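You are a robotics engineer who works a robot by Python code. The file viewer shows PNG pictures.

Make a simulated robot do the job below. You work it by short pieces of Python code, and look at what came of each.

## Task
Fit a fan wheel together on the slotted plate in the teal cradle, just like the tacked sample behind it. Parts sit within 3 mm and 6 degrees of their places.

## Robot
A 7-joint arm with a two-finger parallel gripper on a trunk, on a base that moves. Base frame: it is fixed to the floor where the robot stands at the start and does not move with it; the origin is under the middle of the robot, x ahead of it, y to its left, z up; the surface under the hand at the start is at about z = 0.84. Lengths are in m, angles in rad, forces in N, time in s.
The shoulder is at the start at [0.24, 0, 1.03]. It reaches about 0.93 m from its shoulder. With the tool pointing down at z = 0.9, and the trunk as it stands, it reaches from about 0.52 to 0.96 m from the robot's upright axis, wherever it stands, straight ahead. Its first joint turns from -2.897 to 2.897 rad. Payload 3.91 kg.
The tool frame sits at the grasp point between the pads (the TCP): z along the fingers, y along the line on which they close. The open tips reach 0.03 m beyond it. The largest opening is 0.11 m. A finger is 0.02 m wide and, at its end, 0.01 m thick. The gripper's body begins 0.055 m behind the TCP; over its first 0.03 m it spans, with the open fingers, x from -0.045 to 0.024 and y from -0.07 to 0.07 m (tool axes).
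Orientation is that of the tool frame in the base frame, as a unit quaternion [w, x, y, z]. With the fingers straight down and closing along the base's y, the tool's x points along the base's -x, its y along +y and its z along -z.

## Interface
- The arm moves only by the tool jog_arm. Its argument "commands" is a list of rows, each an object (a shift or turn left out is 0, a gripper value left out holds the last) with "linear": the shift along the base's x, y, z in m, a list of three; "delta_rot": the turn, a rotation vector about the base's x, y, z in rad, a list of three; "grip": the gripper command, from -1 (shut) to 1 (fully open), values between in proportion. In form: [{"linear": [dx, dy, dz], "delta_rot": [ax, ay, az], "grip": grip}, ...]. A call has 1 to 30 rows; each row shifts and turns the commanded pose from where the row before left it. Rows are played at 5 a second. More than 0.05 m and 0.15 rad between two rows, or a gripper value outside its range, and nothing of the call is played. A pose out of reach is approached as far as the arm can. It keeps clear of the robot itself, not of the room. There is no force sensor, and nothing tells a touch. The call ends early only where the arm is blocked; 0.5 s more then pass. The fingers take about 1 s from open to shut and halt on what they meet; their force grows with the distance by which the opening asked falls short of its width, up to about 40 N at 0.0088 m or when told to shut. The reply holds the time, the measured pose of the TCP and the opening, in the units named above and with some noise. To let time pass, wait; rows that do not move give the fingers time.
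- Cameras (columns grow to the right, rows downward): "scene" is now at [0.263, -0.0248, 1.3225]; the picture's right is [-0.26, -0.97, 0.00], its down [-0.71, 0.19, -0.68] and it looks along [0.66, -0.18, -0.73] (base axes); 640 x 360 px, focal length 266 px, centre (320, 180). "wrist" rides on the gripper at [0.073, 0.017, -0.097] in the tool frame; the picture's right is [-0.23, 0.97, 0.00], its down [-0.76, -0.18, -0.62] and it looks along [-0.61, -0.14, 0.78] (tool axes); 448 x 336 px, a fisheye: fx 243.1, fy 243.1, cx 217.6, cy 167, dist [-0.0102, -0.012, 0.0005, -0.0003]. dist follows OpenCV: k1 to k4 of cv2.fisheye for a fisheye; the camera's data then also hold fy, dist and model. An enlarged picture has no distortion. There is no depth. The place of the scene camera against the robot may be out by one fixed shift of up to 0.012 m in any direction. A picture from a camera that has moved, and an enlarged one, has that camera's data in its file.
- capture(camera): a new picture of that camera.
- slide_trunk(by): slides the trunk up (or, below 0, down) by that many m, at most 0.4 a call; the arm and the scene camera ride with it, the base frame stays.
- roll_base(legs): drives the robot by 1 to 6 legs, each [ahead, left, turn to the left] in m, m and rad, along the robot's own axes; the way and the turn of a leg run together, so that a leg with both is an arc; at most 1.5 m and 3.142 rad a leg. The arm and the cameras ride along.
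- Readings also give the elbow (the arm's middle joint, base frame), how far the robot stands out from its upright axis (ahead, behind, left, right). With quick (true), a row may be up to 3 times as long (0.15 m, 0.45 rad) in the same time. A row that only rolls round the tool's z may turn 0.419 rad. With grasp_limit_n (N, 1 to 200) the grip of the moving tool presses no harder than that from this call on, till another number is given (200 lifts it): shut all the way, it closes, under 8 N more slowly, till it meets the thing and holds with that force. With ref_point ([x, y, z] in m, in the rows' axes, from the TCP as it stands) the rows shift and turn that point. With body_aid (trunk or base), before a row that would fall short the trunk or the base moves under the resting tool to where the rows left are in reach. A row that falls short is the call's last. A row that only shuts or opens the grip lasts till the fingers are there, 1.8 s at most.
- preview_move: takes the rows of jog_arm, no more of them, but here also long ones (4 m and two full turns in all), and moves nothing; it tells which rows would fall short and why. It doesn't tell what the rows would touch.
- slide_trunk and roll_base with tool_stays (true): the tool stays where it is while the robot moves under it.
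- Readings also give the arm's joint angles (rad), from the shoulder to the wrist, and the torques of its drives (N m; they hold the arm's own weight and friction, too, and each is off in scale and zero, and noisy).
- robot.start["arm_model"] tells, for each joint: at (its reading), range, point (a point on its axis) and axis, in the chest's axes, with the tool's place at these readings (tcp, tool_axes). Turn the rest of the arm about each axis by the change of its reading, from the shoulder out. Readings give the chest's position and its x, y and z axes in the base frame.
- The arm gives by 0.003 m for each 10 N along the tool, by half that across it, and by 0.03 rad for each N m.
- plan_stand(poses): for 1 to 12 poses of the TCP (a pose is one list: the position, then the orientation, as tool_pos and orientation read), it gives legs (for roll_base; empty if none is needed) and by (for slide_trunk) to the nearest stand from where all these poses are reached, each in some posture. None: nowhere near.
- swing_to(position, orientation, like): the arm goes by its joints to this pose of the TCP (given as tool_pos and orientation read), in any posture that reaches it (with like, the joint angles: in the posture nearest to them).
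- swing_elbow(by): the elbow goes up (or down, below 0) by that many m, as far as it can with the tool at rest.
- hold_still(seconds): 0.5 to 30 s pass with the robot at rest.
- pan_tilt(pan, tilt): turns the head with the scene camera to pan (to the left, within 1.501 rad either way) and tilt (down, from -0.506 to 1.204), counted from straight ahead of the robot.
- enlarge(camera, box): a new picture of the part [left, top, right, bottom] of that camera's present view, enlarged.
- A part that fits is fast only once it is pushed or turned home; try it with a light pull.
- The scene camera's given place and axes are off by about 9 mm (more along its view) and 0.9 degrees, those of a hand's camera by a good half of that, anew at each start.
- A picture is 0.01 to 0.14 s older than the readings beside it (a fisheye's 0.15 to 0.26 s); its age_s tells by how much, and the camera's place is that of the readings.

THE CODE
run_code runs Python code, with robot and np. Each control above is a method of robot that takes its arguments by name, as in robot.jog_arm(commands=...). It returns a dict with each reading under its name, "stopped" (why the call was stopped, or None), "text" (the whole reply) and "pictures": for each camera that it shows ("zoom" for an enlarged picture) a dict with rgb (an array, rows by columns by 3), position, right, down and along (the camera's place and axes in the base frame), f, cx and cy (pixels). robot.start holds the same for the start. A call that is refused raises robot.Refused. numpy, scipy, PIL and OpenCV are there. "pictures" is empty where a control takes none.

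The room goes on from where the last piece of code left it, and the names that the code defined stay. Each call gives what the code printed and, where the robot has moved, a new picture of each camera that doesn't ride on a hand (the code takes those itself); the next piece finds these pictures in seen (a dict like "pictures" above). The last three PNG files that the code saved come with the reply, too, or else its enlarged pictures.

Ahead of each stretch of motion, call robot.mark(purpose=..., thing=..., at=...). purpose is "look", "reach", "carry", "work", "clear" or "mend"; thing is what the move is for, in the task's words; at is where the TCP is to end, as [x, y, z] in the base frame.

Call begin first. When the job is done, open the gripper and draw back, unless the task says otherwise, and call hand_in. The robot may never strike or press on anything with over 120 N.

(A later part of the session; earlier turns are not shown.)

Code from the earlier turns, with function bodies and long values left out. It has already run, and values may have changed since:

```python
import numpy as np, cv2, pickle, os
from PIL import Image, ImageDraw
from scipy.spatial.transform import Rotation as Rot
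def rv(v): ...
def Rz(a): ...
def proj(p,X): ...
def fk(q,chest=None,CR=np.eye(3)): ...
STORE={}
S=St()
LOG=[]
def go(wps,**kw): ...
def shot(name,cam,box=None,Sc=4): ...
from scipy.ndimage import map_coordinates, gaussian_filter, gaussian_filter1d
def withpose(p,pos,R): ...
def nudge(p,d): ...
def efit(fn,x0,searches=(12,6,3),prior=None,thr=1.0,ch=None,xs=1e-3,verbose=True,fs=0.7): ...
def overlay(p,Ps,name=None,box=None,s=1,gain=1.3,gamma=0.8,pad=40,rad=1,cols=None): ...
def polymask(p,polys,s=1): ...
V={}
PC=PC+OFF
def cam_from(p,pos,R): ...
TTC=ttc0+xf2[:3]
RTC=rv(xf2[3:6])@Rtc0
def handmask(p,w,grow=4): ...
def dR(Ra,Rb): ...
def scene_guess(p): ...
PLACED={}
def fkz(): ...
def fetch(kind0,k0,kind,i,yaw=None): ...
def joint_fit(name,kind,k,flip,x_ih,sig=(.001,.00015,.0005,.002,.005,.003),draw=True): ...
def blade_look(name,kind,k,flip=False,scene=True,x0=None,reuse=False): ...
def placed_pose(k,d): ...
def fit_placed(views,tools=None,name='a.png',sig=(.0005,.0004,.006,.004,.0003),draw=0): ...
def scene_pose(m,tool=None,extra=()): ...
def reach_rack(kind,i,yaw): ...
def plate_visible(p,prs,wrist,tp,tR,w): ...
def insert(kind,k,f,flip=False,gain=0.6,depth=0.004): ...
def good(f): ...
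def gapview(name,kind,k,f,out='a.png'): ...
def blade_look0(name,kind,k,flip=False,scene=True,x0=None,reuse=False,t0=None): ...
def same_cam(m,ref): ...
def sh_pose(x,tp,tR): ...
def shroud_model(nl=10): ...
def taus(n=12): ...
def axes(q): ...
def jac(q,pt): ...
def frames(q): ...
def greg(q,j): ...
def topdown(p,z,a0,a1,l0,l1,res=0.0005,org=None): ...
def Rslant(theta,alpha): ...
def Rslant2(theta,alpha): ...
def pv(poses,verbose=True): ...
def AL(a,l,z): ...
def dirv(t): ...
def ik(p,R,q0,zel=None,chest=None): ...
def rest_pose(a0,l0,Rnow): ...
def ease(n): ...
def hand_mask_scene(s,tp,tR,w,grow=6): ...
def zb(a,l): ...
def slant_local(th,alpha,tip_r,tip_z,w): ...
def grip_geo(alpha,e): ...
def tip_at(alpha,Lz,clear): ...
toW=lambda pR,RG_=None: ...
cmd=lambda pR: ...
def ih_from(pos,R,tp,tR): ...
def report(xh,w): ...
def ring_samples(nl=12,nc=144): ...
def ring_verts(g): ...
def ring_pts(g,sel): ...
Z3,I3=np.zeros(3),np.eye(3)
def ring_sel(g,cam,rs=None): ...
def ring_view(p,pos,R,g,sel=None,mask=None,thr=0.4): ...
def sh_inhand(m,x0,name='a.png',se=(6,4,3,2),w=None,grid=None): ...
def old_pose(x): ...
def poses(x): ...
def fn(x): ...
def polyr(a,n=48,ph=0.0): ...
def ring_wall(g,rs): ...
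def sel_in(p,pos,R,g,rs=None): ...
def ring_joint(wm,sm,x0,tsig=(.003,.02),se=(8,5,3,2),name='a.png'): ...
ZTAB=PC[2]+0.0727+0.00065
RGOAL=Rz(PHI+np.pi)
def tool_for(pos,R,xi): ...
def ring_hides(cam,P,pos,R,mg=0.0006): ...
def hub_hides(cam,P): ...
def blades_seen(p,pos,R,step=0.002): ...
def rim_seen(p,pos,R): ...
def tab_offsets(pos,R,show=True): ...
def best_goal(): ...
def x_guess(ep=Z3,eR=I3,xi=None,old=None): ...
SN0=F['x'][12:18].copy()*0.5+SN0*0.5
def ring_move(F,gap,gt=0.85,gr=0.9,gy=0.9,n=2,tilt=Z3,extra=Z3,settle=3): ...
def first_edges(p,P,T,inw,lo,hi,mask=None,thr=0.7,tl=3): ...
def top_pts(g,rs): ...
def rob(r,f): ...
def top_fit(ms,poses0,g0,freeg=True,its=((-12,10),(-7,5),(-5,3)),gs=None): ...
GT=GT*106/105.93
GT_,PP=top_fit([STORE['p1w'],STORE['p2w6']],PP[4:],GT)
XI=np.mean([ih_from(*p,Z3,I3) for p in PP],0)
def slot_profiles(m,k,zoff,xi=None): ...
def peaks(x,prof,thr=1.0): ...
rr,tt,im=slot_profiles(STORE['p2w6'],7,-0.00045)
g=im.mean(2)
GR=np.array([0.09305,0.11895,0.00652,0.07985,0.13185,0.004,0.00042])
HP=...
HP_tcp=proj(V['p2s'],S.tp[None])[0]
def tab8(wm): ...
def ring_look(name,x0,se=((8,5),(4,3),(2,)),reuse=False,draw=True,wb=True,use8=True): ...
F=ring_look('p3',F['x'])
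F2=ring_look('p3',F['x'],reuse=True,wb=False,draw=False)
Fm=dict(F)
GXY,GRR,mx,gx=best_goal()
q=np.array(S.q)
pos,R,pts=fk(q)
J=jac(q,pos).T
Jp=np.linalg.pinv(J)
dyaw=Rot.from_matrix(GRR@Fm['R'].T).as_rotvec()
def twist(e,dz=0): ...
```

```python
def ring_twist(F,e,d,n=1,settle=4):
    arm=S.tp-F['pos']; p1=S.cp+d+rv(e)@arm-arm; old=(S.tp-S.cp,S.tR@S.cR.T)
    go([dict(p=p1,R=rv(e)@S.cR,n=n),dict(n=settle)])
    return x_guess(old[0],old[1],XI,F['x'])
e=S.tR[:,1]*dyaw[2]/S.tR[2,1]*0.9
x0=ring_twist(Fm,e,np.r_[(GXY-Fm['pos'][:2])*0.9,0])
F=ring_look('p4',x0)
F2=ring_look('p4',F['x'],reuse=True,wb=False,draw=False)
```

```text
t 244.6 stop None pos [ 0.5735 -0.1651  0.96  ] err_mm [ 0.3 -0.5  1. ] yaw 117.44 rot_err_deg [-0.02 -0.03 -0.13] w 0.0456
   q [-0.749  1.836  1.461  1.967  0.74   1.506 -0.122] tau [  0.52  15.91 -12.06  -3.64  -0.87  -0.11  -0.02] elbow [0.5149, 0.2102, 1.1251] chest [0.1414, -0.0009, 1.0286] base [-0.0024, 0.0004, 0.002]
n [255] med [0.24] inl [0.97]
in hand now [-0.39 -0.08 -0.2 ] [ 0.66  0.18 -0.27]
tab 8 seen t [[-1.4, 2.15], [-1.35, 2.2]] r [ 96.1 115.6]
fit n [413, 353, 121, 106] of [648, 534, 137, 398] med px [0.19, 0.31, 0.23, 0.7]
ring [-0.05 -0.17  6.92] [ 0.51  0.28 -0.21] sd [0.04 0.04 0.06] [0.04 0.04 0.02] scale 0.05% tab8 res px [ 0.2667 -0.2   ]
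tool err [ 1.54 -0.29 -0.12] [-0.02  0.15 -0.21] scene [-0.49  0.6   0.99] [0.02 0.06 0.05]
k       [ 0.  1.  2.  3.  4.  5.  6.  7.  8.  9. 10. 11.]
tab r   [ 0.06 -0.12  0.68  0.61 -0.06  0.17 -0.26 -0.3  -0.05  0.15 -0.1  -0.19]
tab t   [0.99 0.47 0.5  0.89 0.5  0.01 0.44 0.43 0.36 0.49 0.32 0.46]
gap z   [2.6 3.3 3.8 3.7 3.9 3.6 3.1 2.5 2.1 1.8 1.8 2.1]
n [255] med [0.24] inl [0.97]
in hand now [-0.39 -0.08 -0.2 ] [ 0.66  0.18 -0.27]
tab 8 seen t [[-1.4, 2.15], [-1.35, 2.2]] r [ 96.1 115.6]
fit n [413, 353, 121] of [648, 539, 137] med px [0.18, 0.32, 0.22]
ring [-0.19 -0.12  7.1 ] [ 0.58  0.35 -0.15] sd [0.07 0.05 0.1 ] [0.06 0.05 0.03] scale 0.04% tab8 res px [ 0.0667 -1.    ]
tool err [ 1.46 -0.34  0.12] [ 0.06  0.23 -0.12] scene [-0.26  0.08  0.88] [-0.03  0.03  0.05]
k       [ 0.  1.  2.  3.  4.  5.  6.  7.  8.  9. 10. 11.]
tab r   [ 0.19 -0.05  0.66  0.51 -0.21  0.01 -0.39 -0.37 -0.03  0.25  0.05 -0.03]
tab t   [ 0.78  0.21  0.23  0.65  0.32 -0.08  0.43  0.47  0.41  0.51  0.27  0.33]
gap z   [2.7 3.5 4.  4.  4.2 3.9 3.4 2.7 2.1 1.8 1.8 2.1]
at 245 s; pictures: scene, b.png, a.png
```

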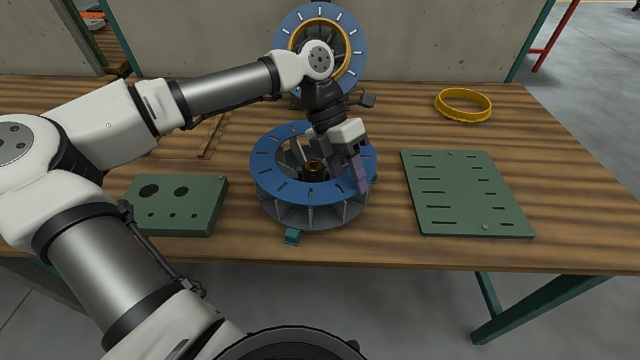

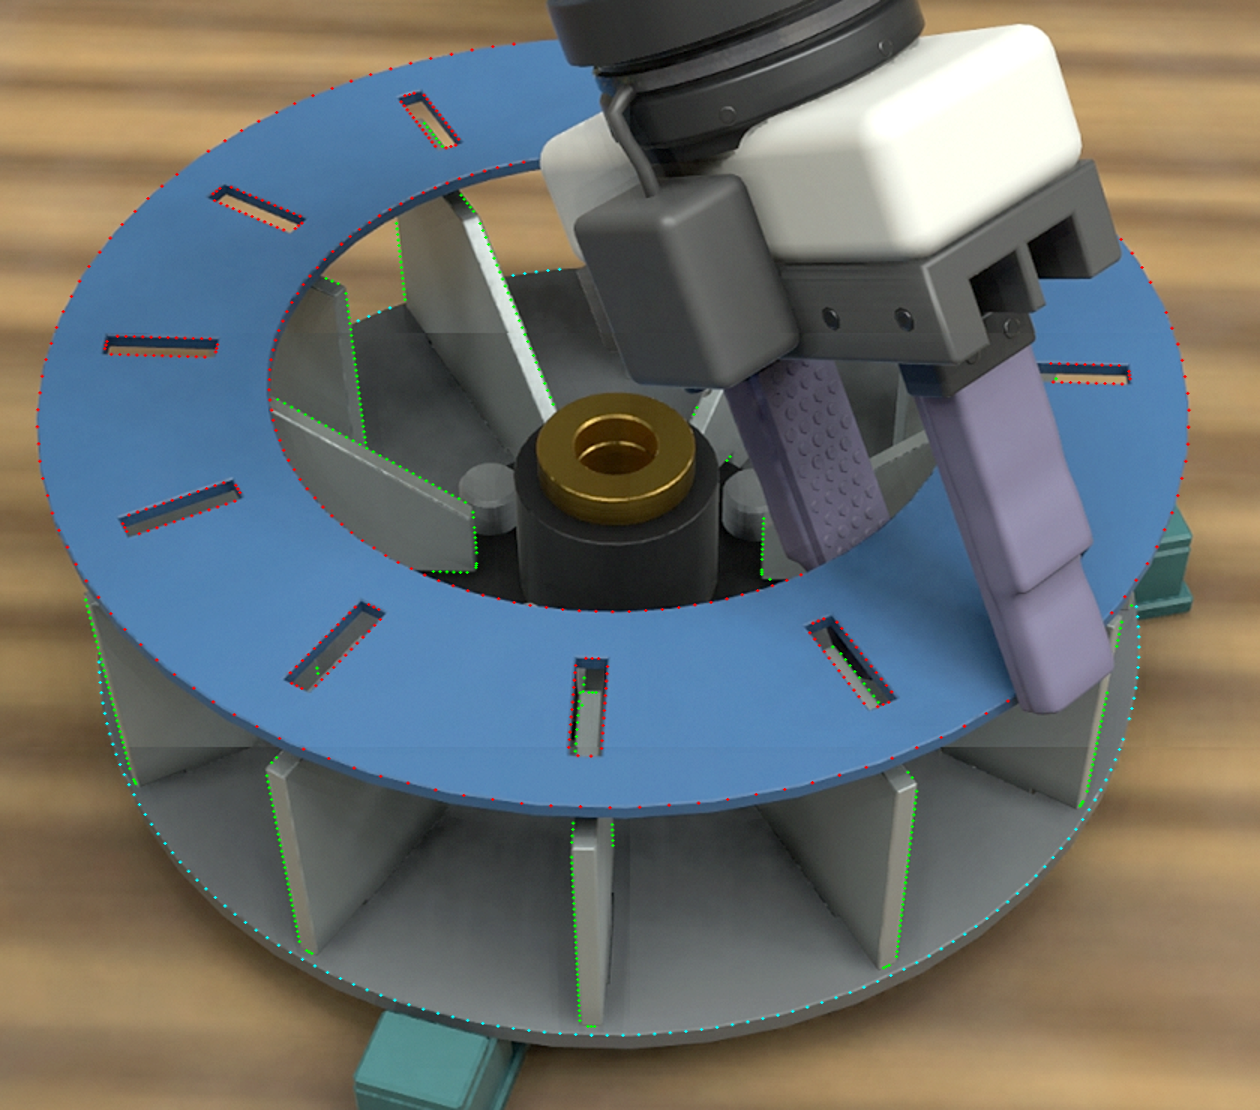

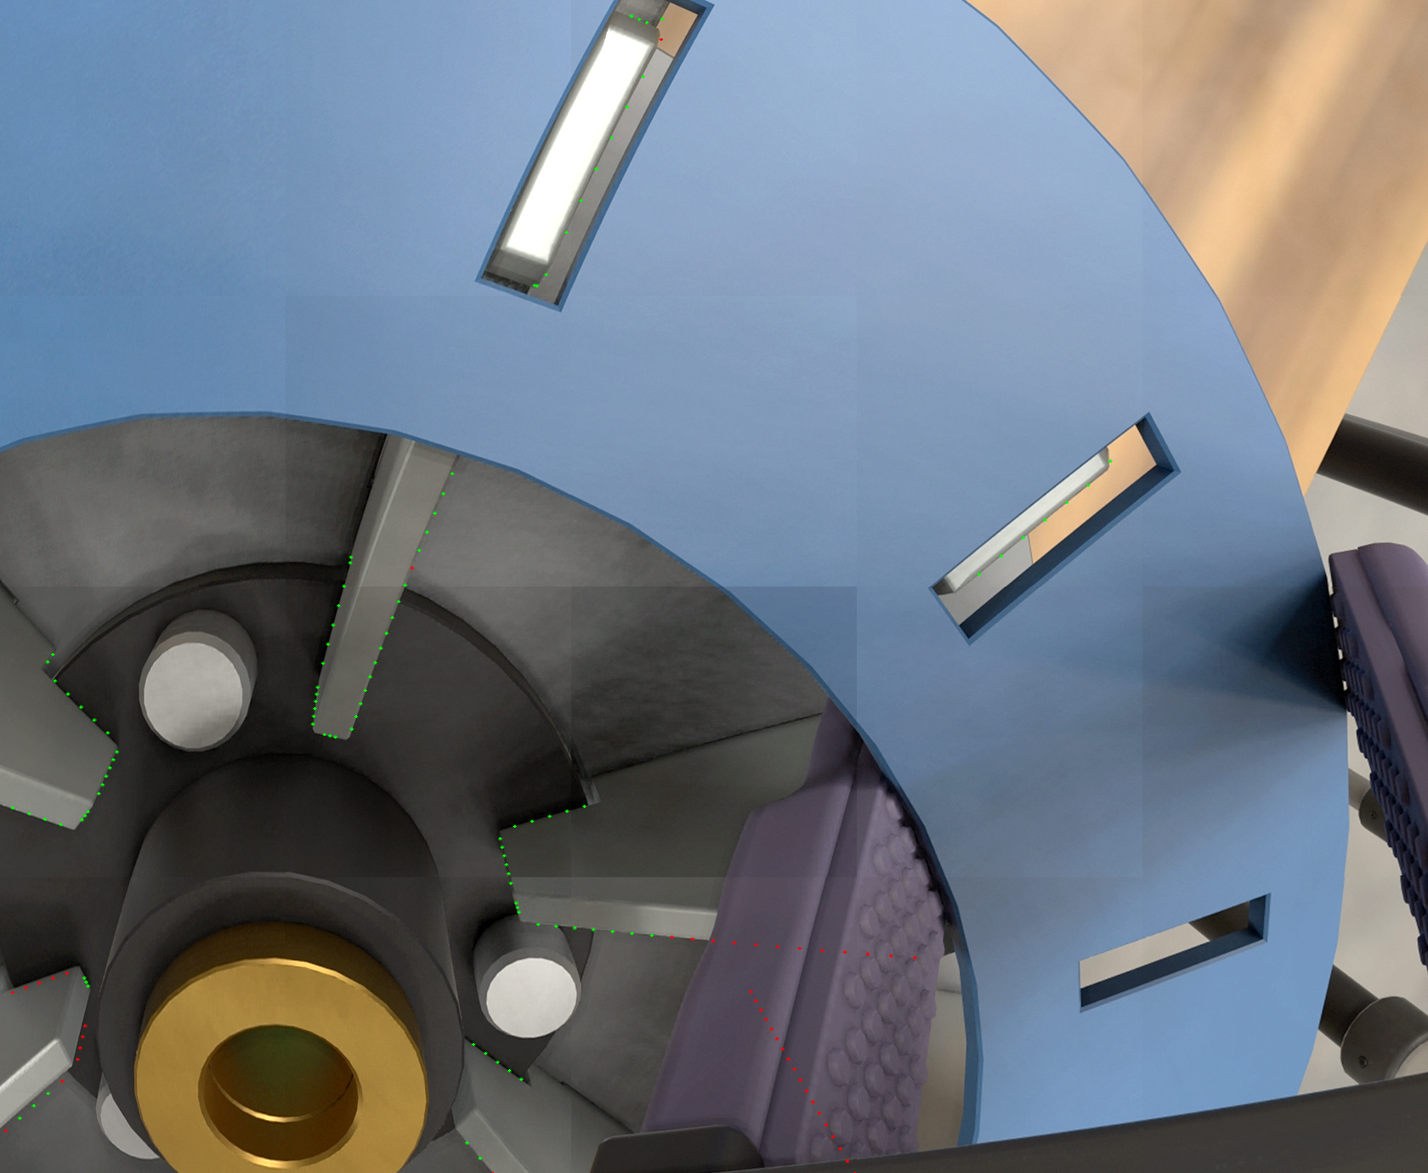

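```python
seqs=[['L8aw','L8bw','L8cw','L8dw'],['L10aw','L10bw','L10dw'],['L0aw','L0xw','L0dw'],['L4aw','L4bw','L4dw'],['L6aw','L6dw'],['L2aw','L2bw','L2cw','L2dw'],['S7aw','S7dw'],['S3aw','S3bw','S3cw','S3dw'],['S9aw','S9dw'],['S5aw','S5bw','S5dw'],['S11aw','S11bw','S11dw'],['S1aw','S1bw','S1dw'],['p1w','p3w','p4w']]
np.set_printoptions(precision=2)
for sq in seqs:
    for a,b in zip(sq,sq[1:]):
        A,B=STORE[a],STORE[b]; qa,qb=np.array(A['rd']['joint angles']),np.array(B['rd']['joint angles']); J=jac((qa+qb)/2,fk((qa+qb)/2)[0]).T
        tw=np.r_[B['cp']-A['cp'],Rot.from_matrix(B['cR']@A['cR'].T).as_rotvec()]; dq=np.linalg.pinv(J)@tw; nv=np.linalg.svd(J)[2][-1]; act=qb-qa
        wgt=np.array([1,2,2,1,.5,.5,.1])**2; c=(nv*wgt)@(act-dq)/((nv*wgt)@nv)
        print('%6s cmd'%b,np.degrees(dq),'err',np.degrees(act-dq),'null %.2f'%np.degrees(c))
np.set_printoptions(precision=4)
```

```text
L8bw cmd [ 0.1  -0.16  0.39 -0.05  0.31 -0.27 -0.49] err [ 0.13 -0.07  0.02 -0.01 -0.02 -0.02 -0.31] null -0.07
  L8cw cmd [-0.11 -0.42  0.56  0.35  0.58 -0.42  0.08] err [-0.    0.08 -0.1  -0.06  0.05  0.02 -0.08] null 0.01
  L8dw cmd [-0.02 -0.42  0.62  0.29  0.62 -0.46 -0.1 ] err [ 0.02  0.08  0.01 -0.12 -0.16  0.06 -0.01] null 0.10
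 L10bw cmd [-0.11 -0.11  0.09  0.39  0.12 -0.19 -0.16] err [-0.12 -0.01  0.02  0.13 -0.12  0.02 -0.01] null 0.02
 L10dw cmd [ 0.03 -0.78  0.87  0.51  0.87 -0.9  -0.27] err [ 0.08  0.09 -0.07 -0.23 -0.07  0.1  -0.07] null 0.02
  L0xw cmd [-0.03 -0.62  0.69  0.5   0.68 -0.74 -0.36] err [-0.08  0.05 -0.    0.07  0.07 -0.06  0.01] null 0.05
  L0dw cmd [-0.01 -0.38  0.41  0.26  0.42 -0.43 -0.13] err [ 0.13 -0.02 -0.01 -0.26 -0.13  0.15  0.24] null -0.04
  L4bw cmd [ 0.11 -0.24  0.55 -0.01  0.54 -0.25  0.07] err [ 0.12  0.12 -0.03 -0.16 -0.14  0.02  0.05] null -0.12
  L4dw cmd [-0.09 -0.83  1.63  0.7   1.62 -0.86 -0.12] err [ 0.15  0.14 -0.02 -0.24 -0.19  0.06 -0.11] null -0.15
  L6dw cmd [-0.07 -0.98  2.05  0.77  2.02 -1.09 -0.19] err [-0.04 -0.05 -0.15 -0.31 -0.19  0.17  0.19] null -0.15
  L2bw cmd [-0.17 -0.21  0.29  0.22  0.3  -0.25 -0.09] err [ 0.05  0.03  0.05 -0.11 -0.01  0.02  0.15] null 0.08
  L2cw cmd [-0.09 -0.05  0.08  0.13  0.08 -0.09 -0.12] err [-0.03 -0.06 -0.02  0.15  0.04 -0.08  0.06] null -0.08
  L2dw cmd [ 0.11 -0.71  1.09  0.46  1.06 -0.85 -0.18] err [ 0.    0.19  0.   -0.06 -0.09  0.04 -0.04] null 0.22
  S7dw cmd [ 0.14 -0.91  1.75  0.82  1.68 -1.15 -0.5 ] err [ 0.37 -0.29 -0.55 -0.54 -0.31  0.98  0.1 ] null -0.77
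  S3bw cmd [-0.23 -0.23  0.26  0.39  0.31 -0.2   0.02] err [ 0.06 -0.   -0.09 -0.1  -0.13  0.03 -0.14] null -0.06
  S3cw cmd [-0.15 -0.15  0.17  0.22  0.2  -0.11  0.09] err [-0.08  0.09 -0.05  0.01  0.03  0.    0.03] null 0.08
  S3dw cmd [-0.02 -0.67  1.18  0.55  1.17 -0.74 -0.15] err [ 0.02  0.04 -0.09  0.02 -0.08  0.11 -0.08] null -0.01
  S9dw cmd [-0.06 -0.98  1.2   0.8   1.21 -1.16 -0.31] err [ 0.06  0.12  0.   -0.11 -0.01  0.07  0.13] null 0.13
  S5bw cmd [ 0.02 -0.15  0.41  0.34  0.37 -0.29 -0.38] err [-0.02 -0.07 -0.01  0.   -0.09  0.11  0.03] null 0.10
  S5dw cmd [-0.04 -0.79  1.81  0.74  1.78 -0.91 -0.27] err [ 0.04  0.1  -0.09 -0.16 -0.18  0.11  0.21] null -0.08
 S11bw cmd [-0.25 -0.09  0.04  0.38  0.1  -0.16 -0.01] err [-0.04  0.04 -0.04  0.02 -0.04  0.04 -0.1 ] null -0.01
 S11dw cmd [ 0.03 -0.85  0.86  0.53  0.88 -0.96 -0.14] err [ 0.03  0.16 -0.06 -0.07 -0.08  0.1  -0.15] null 0.10
  S1bw cmd [-0.11 -0.23  0.2   0.06  0.27 -0.16  0.46] err [ 0.05 -0.05  0.15 -0.06  0.02 -0.01 -0.35] null 0.07
  S1dw cmd [ 0.02 -0.8   0.96  0.51  0.97 -0.89 -0.1 ] err [-0.02 -0.   -0.1   0.01 -0.05 -0.02  0.39] null -0.08
   p3w cmd [ 0.02  0.1   0.48  0.48  0.5  -0.41 -0.42] err [-0.19  0.02  0.04  0.2   0.02 -0.16 -0.15] null 0.06
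   p4w cmd [ 0.26  0.09  0.12 -0.22 -0.08  0.31  0.03] err [ 0.2   0.09 -0.   -0.18 -0.03  0.37 -0.03] null 0.07
at 245 s; pictures: none, as the robot has not moved
```

```python
def mean_fit(F,F2):
    Fm=dict(F); Fm['pos']=(F['pos']+F2['pos'])/2; Fm['R']=rv(Rot.from_matrix(F2['R']@F['R'].T).as_rotvec()/2)@F['R']; S.tp,S.tR=tool_for(Fm['pos'],Fm['R'],XI); return Fm
def ring_slow(F,e,d,n=6,settle=3):
    arm=S.tp-F['pos']; dp=d+rv(e)@arm-arm; old=(S.tp-S.cp,S.tR@S.cR.T); c0,R0=S.cp.copy(),S.cR.copy()
    q=np.array(S.q); print('joint cmd deg',np.degrees(np.linalg.pinv(jac(q,fk(q)[0]).T)@np.r_[dp,e]).round(2))
    t=np.linspace(0,1,n+1)[1:]; ss_=1-(1-t)**2
    go([dict(p=c0+dp*s_,R=rv(e*s_)@R0,n=1) for s_ in ss_]+[dict(n=settle)])
    return x_guess(old[0],old[1],XI,F['x'])
Fm=mean_fit(F,F2); dyaw=Rot.from_matrix(GRR@Fm['R'].T).as_rotvec(); print(np.degrees(dyaw))
e=S.tR[:,1]*dyaw[2]/S.tR[2,1]*0.8
x0=ring_slow(Fm,e,np.r_[(GXY-Fm['pos'][:2])*0.8,-0.0015])
F=ring_look('p5',x0)
F2=ring_look('p5',F['x'],reuse=True,wb=False,draw=False)
```

```text
[-0.5408 -0.3143  0.2205]
joint cmd deg [-0.18 -0.17  0.06  0.23  0.22 -0.39  0.  ]
t 247.1 stop None pos [ 0.5743 -0.1645  0.9582] err_mm [1.1 0.1 0.7] yaw 117.44 rot_err_deg [ 0.12 -0.09 -0.25] w 0.0456
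   q [-0.752  1.833  1.459  1.969  0.744  1.503 -0.119] tau [  0.27  16.08 -11.99  -3.51  -0.84  -0.1   -0.01] elbow [0.5143, 0.2107, 1.1273] chest [0.1408, -0.001, 1.0275] base [-0.0024, 0.0004, 0.002]
n [255] med [0.24] inl [0.96]
in hand now [-0.39 -0.08 -0.21] [ 0.65  0.18 -0.28]
tab 8 seen t [[-2.0, 1.55], [-1.95, 1.6]] r [ 96.4 116. ]
fit n [414, 364, 122, 106] of [648, 553, 137, 398] med px [0.2, 0.3, 0.27, 0.5]
ring [ 0.48 -0.    5.81] [ 0.24  0.07 -0.18] sd [0.04 0.04 0.06] [0.04 0.03 0.02] scale 0.05% tab8 res px [ 0.2667 -0.4667]
tool err [ 2.04 -0.09  0.17] [-0.05  0.08 -0.37] scene [-0.44  0.6   1.02] [0.02 0.05 0.06]
k       [ 0.  1.  2.  3.  4.  5.  6.  7.  8.  9. 10. 11.]
tab r   [-0.51 -0.62  0.39  0.6   0.22  0.66  0.31  0.19  0.25  0.17 -0.37 -0.67]
tab t   [ 0.93  0.69  0.93  1.41  0.94  0.25  0.4   0.1  -0.17 -0.13 -0.23  0.11]
gap z   [1.8 2.1 2.3 2.1 2.2 2.  1.8 1.5 1.3 1.3 1.4 1.6]
n [255] med [0.24] inl [0.96]
in hand now [-0.39 -0.08 -0.21] [ 0.65  0.18 -0.28]
tab 8 seen t [[-2.0, 1.55], [-1.95, 1.6]] r [ 96.4 116. ]
fit n [414, 363, 122] of [648, 546, 137] med px [0.18, 0.32, 0.24]
ring [0.32 0.06 6.02] [ 0.31  0.13 -0.11] sd [0.07 0.05 0.1 ] [0.06 0.05 0.03] scale 0.04% tab8 res px [ 0.2 -1.4]
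tool err [ 1.95 -0.14  0.41] [ 0.04  0.14 -0.27] scene [-0.18  0.19  0.92] [-0.02  0.02  0.05]
k       [ 0.  1.  2.  3.  4.  5.  6.  7.  8.  9. 10. 11.]
tab r   [-0.36 -0.55  0.36  0.49  0.05  0.48  0.17  0.12  0.27  0.28 -0.2  -0.49]
tab t   [ 0.69  0.39  0.63  1.13  0.74  0.14  0.38  0.14 -0.13 -0.12 -0.29 -0.04]
gap z   [1.9 2.3 2.6 2.4 2.5 2.3 2.  1.7 1.5 1.3 1.4 1.6]
at 247 s; pictures: scene, b.png, a.png
```

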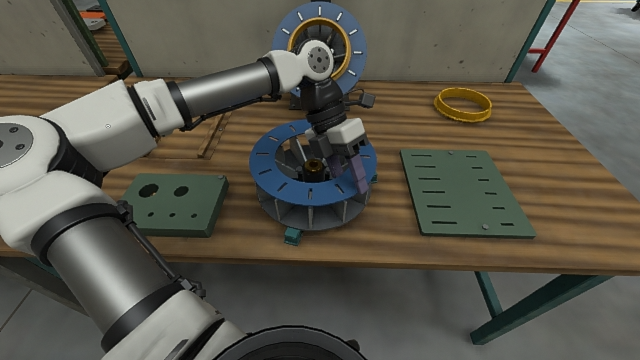

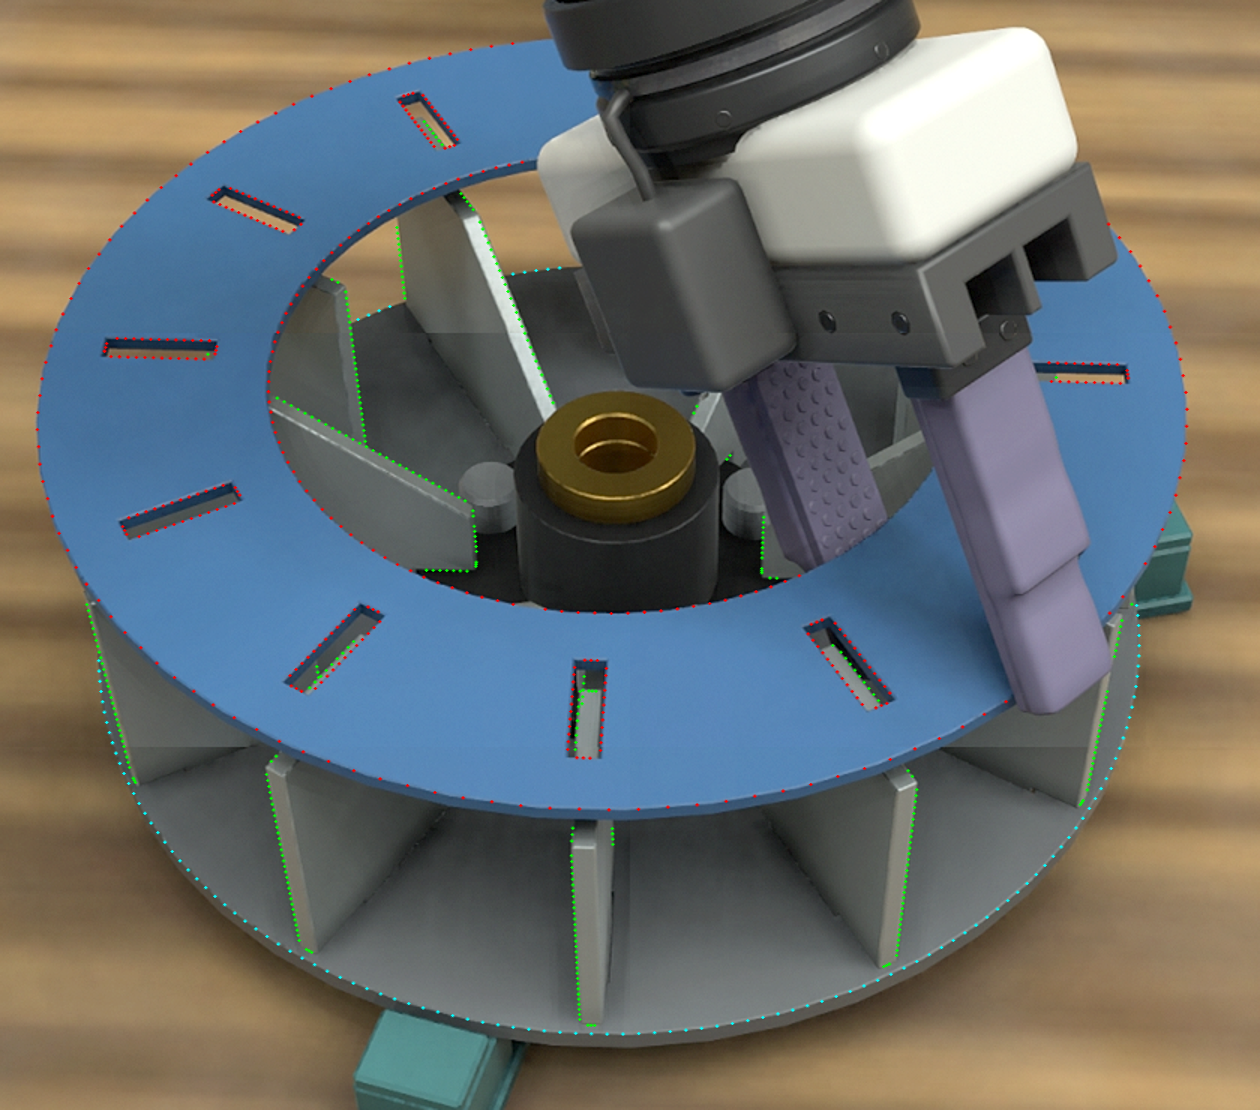

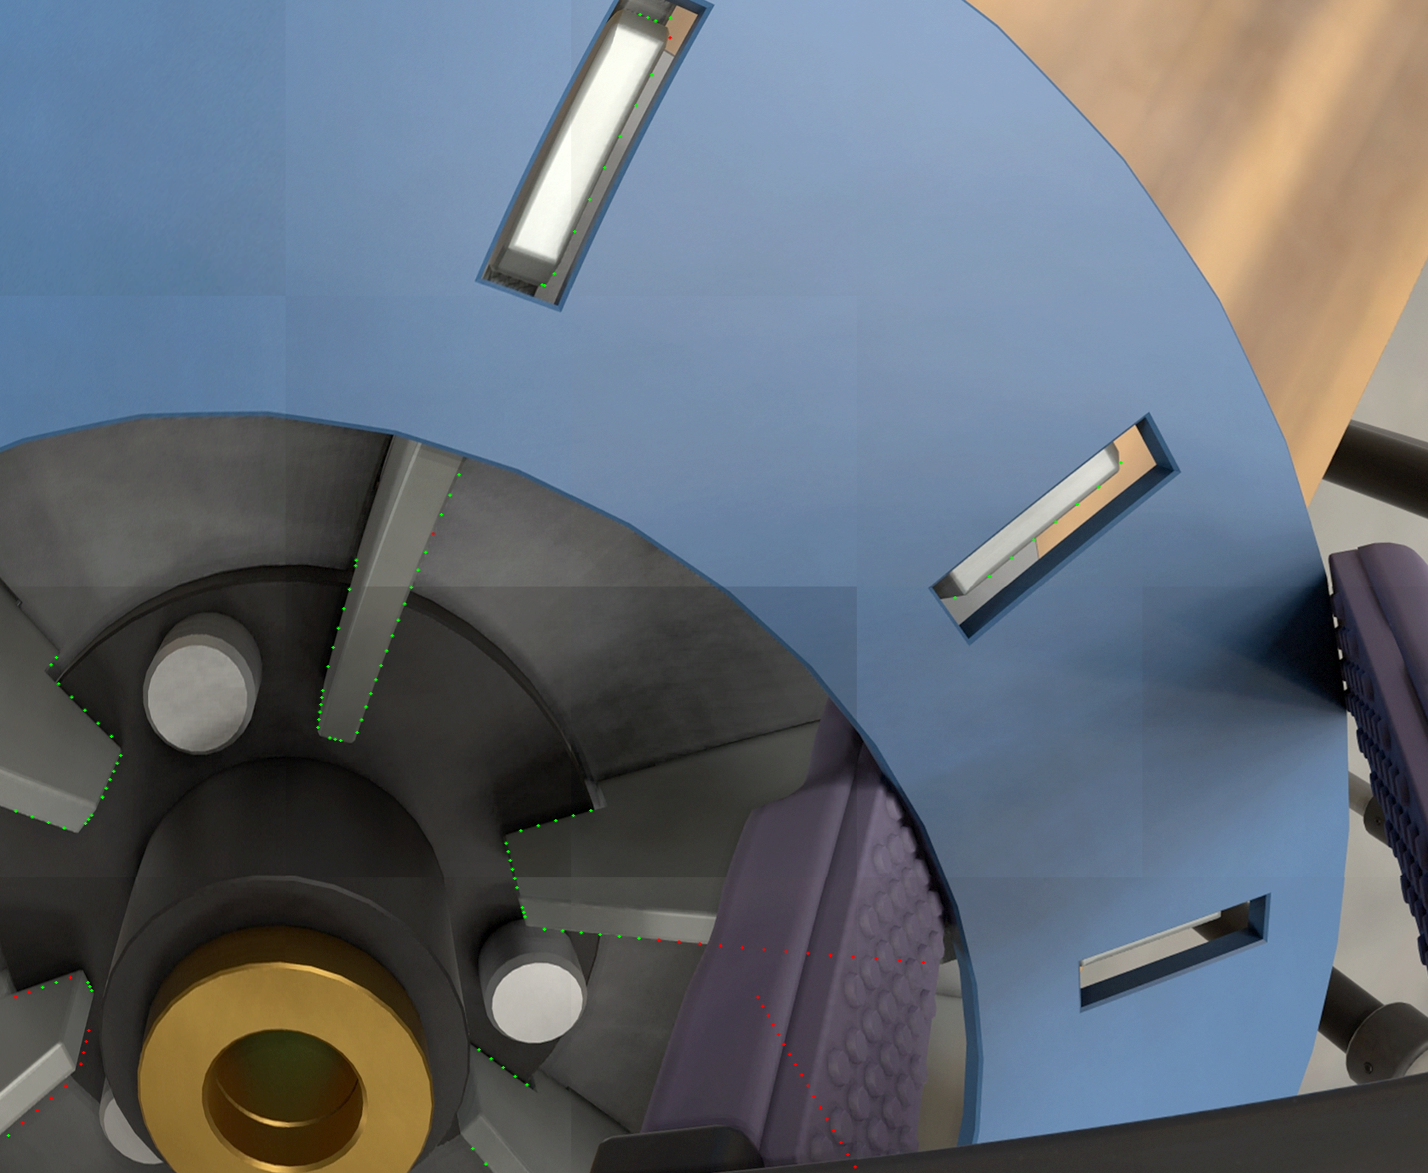

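```python
Fm=mean_fit(F,F2); dyaw=Rot.from_matrix(GRR@Fm['R'].T).as_rotvec(); print(np.degrees(dyaw))
e=S.tR[:,1]*dyaw[2]/S.tR[2,1]*0.95
x0=ring_slow(Fm,e,np.r_[(GXY-Fm['pos'][:2])*0.95,-0.0007],n=5)
F=ring_look('p6',x0)
F2=ring_look('p6',F['x'],reuse=True,wb=False,draw=False)
```

```text
[-0.2714 -0.1012  0.186 ]
joint cmd deg [-0.2  -0.11 -0.04  0.28  0.13 -0.38 -0.07]
t 249.4 stop None pos [ 0.574  -0.1657  0.9585] err_mm [ 1.3 -0.9  1.7] yaw 117.87 rot_err_deg [ 0.12 -0.08  0.08] w 0.0456
   q [-0.757  1.826  1.461  1.979  0.754  1.491 -0.127] tau [  0.44  16.07 -11.57  -3.2   -0.9   -0.24   0.01] elbow [0.5148, 0.2132, 1.1267] chest [0.1403, -0.0004, 1.0304] base [-0.0024, 0.0004, 0.002]
n [255] med [0.23] inl [0.96]
in hand now [-0.39 -0.07 -0.2 ] [ 0.65  0.17 -0.28]
tab 8 seen t [[-1.7, 1.95], [-1.7, 1.95]] r [ 96.3  116.15]
fit n [412, 387, 120, 88] of [648, 579, 136, 402] med px [0.29, 0.25, 0.24, 0.62]
ring [-0.75  0.44  5.57] [-0.05 -0.08  0.35] sd [0.04 0.04 0.06] [0.03 0.04 0.02] scale 0.04% tab8 res px [ 0.6    -0.5333]
tool err [ 1.71 -0.24  0.62] [-0.07  0.05 -0.01] scene [-0.48 -0.21  0.42] [0.   0.06 0.05]
k       [ 0.  1.  2.  3.  4.  5.  6.  7.  8.  9. 10. 11.]
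tab r   [ 0.58 -0.02  0.34 -0.07 -0.91 -0.62 -0.77 -0.41  0.29  0.84  0.76  0.61]
tab t   [-0.73 -1.42 -1.33 -0.67 -0.64 -0.69  0.09  0.25  0.12 -0.03 -0.62 -0.92]
gap z   [1.7 1.7 1.7 1.3 1.4 1.3 1.3 1.4 1.5 1.7 1.7 1.8]
n [255] med [0.23] inl [0.96]
in hand now [-0.39 -0.07 -0.2 ] [ 0.65  0.17 -0.28]
tab 8 seen t [[-1.7, 1.95], [-1.7, 1.95]] r [ 96.3  116.15]
fit n [410, 387, 120] of [648, 579, 136] med px [0.25, 0.27, 0.24]
ring [-0.91  0.47  5.72] [ 0.03 -0.05  0.41] sd [0.07 0.05 0.1 ] [0.06 0.05 0.03] scale 0.02% tab8 res px [ 0.2    -1.1333]
tool err [ 1.6  -0.31  0.75] [0.02 0.09 0.08] scene [-0.22 -0.42  0.41] [-0.02  0.03  0.05]
k       [ 0.  1.  2.  3.  4.  5.  6.  7.  8.  9. 10. 11.]
tab r   [ 0.73  0.08  0.35 -0.15 -1.05 -0.79 -0.93 -0.5   0.28  0.92  0.9   0.78]
tab t   [-0.92 -1.67 -1.61 -0.93 -0.85 -0.81  0.06  0.29  0.18  0.01 -0.63 -1.01]
gap z   [1.8 1.9 2.  1.6 1.7 1.6 1.5 1.5 1.6 1.7 1.8 1.8]
at 249 s; pictures: scene, b.png, a.png
```

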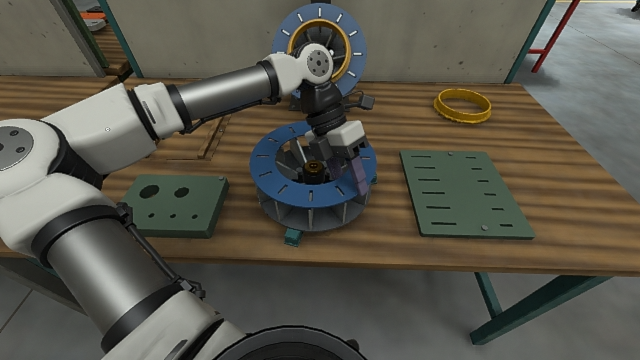

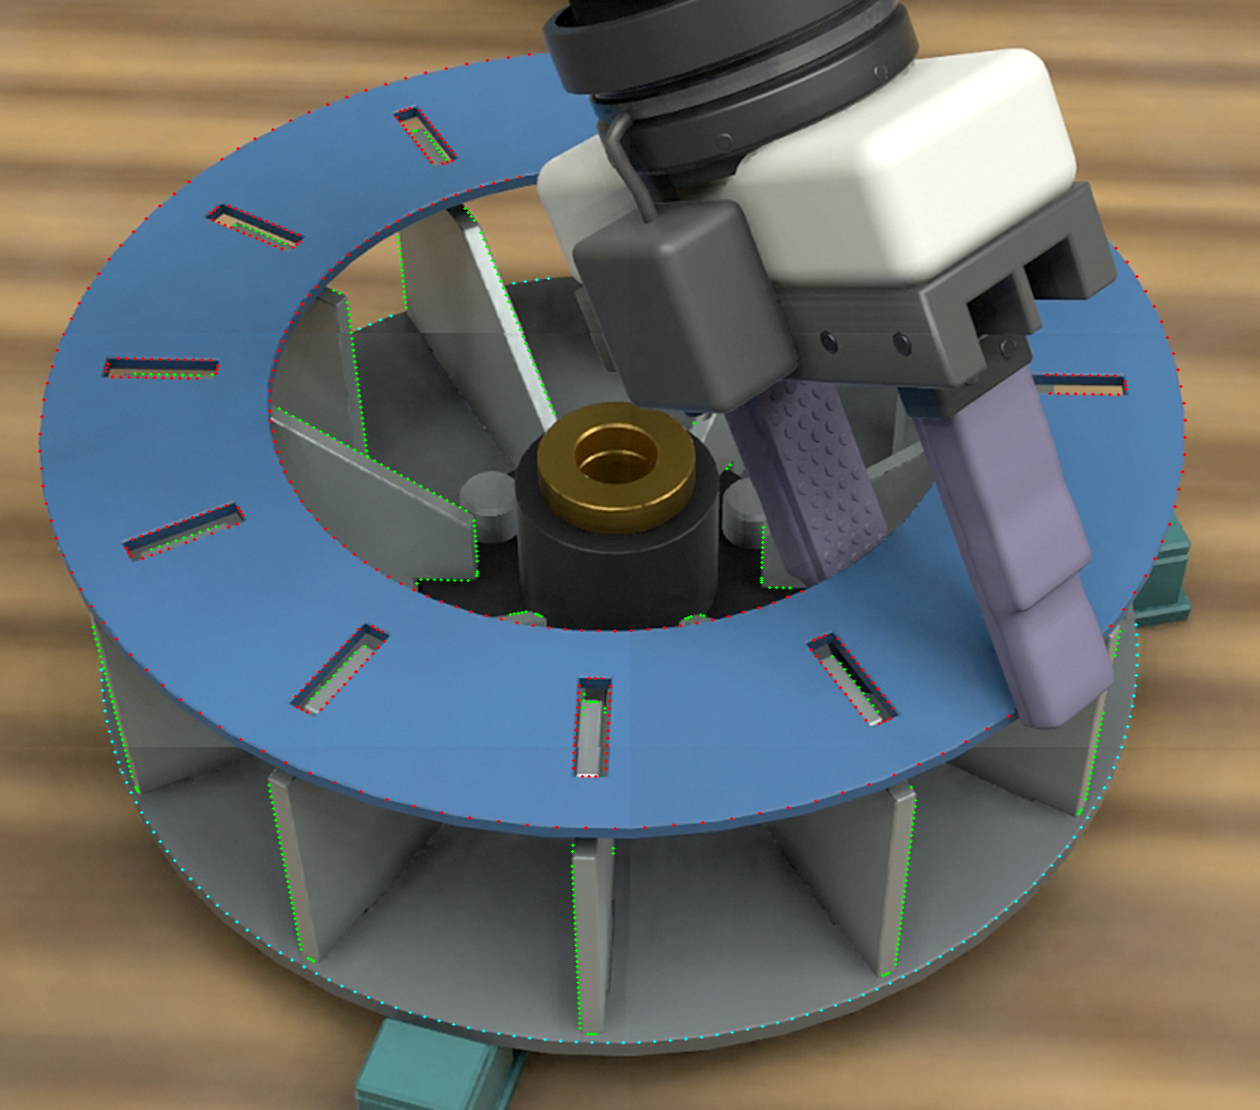

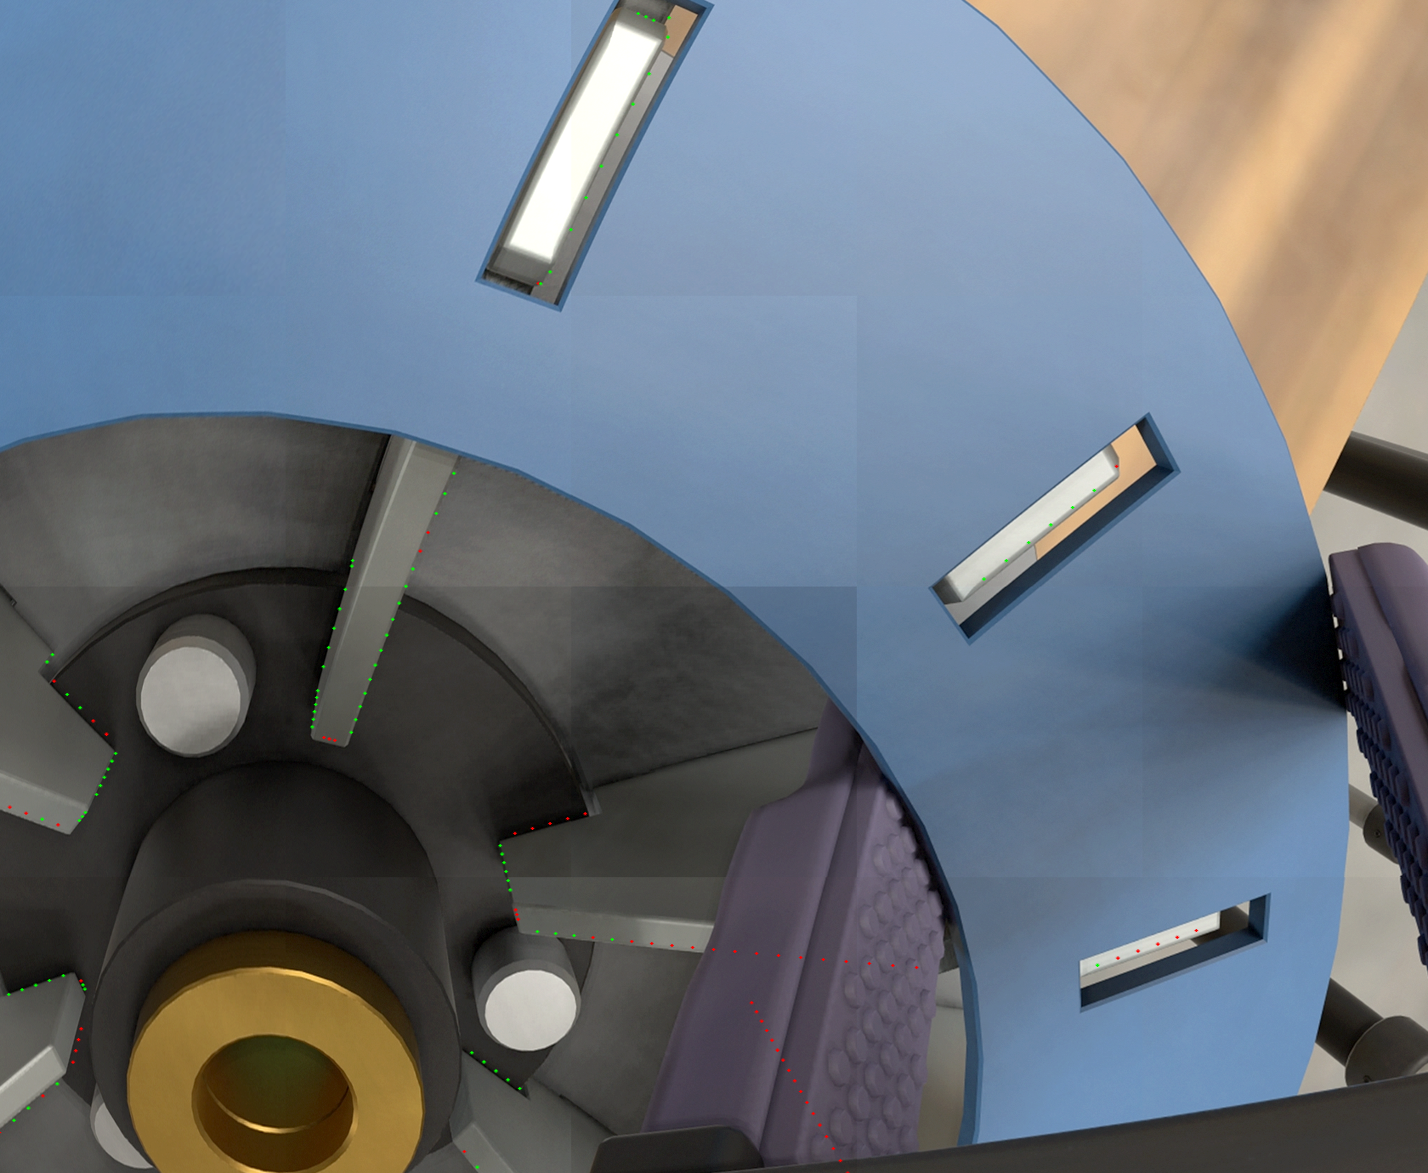

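```python
F=ring_look('p7',F['x'],se=((12,8),(4,3),(2,)))
F2=ring_look('p7',F['x'],reuse=True,wb=False,draw=False)
for n in ('p3w','p4w','p5w','p6w','p7w'):
    rr,tt,im=slot_profiles(STORE[n],7,-0.0055); g=im.mean(2); print(n,7,peaks(tt,g[:,(rr>106)&(rr<113)].mean(1),2))
    rr,tt,im=slot_profiles(STORE[n],6,-0.0055); g=im.mean(2); print(n,6,peaks(tt,g[:,(rr>100)&(rr<110)].mean(1),1))
```

```text
n [255] med [0.23] inl [0.96]
in hand now [-0.39 -0.07 -0.21] [ 0.65  0.17 -0.28]
tab 8 seen t [[-1.7, 1.95], [-1.7, 1.95]] r [ 96.3  116.15]
fit n [411, 386, 120, 92] of [648, 579, 136, 401] med px [0.27, 0.26, 0.25, 0.75]
ring [-0.76  0.43  5.55] [-0.04 -0.07  0.35] sd [0.04 0.04 0.06] [0.03 0.04 0.02] scale 0.04% tab8 res px [ 0.6    -0.4667]
tool err [ 1.71 -0.25  0.61] [-0.07  0.07 -0.  ] scene [-0.47 -0.24  0.45] [-0.    0.06  0.05]
k       [ 0.  1.  2.  3.  4.  5.  6.  7.  8.  9. 10. 11.]
tab r   [ 0.59 -0.    0.35 -0.06 -0.91 -0.63 -0.78 -0.42  0.28  0.84  0.76  0.61]
tab t   [-0.73 -1.42 -1.34 -0.68 -0.66 -0.71  0.09  0.25  0.12 -0.02 -0.61 -0.91]
gap z   [1.7 1.7 1.7 1.3 1.4 1.3 1.3 1.4 1.5 1.6 1.7 1.7]
n [255] med [0.23] inl [0.96]
in hand now [-0.39 -0.07 -0.21] [ 0.65  0.17 -0.28]
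tab 8 seen t [[-1.7, 1.95], [-1.7, 1.95]] r [ 96.3  116.15]
fit n [410, 387, 120] of [648, 579, 136] med px [0.26, 0.27, 0.24]
ring [-0.91  0.48  5.72] [ 0.03 -0.05  0.41] sd [0.07 0.05 0.1 ] [0.06 0.05 0.03] scale 0.02% tab8 res px [ 0.2    -1.1333]
tool err [ 1.6  -0.3   0.76] [0.01 0.09 0.08] scene [-0.23 -0.42  0.4 ] [-0.02  0.03  0.05]
k       [ 0.  1.  2.  3.  4.  5.  6.  7.  8.  9. 10. 11.]
tab r   [ 0.73  0.08  0.35 -0.15 -1.06 -0.8  -0.93 -0.5   0.28  0.92  0.9   0.78]
tab t   [-0.92 -1.68 -1.61 -0.93 -0.85 -0.81  0.06  0.29  0.18  0.01 -0.63 -1.02]
gap z   [1.8 1.9 2.  1.6 1.7 1.6 1.5 1.5 1.6 1.7 1.8 1.8]
camera in slot frame [75.8 53.6 97.8]
p3w 7 [(-4.4, 15.7), (-1.5, -8.7), (-1.25, 3.0), (-0.9, 6.7), (0.65, -16.5), (0.9, 6.1)]
camera in slot frame [38.9 84.3 97.8]
p3w 6 [(-4.95, 12.0), (-1.05, -4.7), (-0.75, 2.1)]
camera in slot frame [75.8 53.6 97.8]
p4w 7 [(-4.4, 16.5), (-1.45, -8.6), (-1.2, 2.9), (-0.85, 7.2), (0.7, -16.2), (0.9, 6.3)]
camera in slot frame [38.9 84.3 97.8]
p4w 6 [(-4.95, 11.9), (-0.9, -3.9)]
camera in slot frame [75.8 53.6 97.8]
p5w 7 [(-4.4, 14.8), (-2.35, -7.6), (-2.1, 3.2), (-1.75, 6.0), (0.7, -14.5), (0.9, 5.7)]
camera in slot frame [38.9 84.3 97.8]
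p5w 6 [(-4.95, 10.8), (-1.9, -3.3), (-1.35, 3.8), (-0.9, -5.2)]
camera in slot frame [75.8 53.6 97.8]
p6w 7 [(-4.4, 16.0), (-2.9, -6.9), (-2.65, 3.8), (-2.25, 6.5), (0.7, -16.0), (0.9, 5.7)]
camera in slot frame [38.9 84.3 97.8]
p6w 6 [(-4.95, 11.3), (-3.5, -2.3), (-2.95, 4.2), (-0.9, -8.5)]
camera in slot frame [75.8 53.6 97.8]
p7w 7 [(-4.4, 16.6), (-2.9, -7.2), (-2.65, 4.0), (-2.25, 6.8), (0.7, -16.7), (0.9, 6.0)]
camera in slot frame [38.9 84.3 97.8]
p7w 6 [(-4.95, 11.6), (-3.5, -2.4), (-3.0, 4.2), (-0.9, -8.8)]
at 249 s; pictures: b.png, a.png
```

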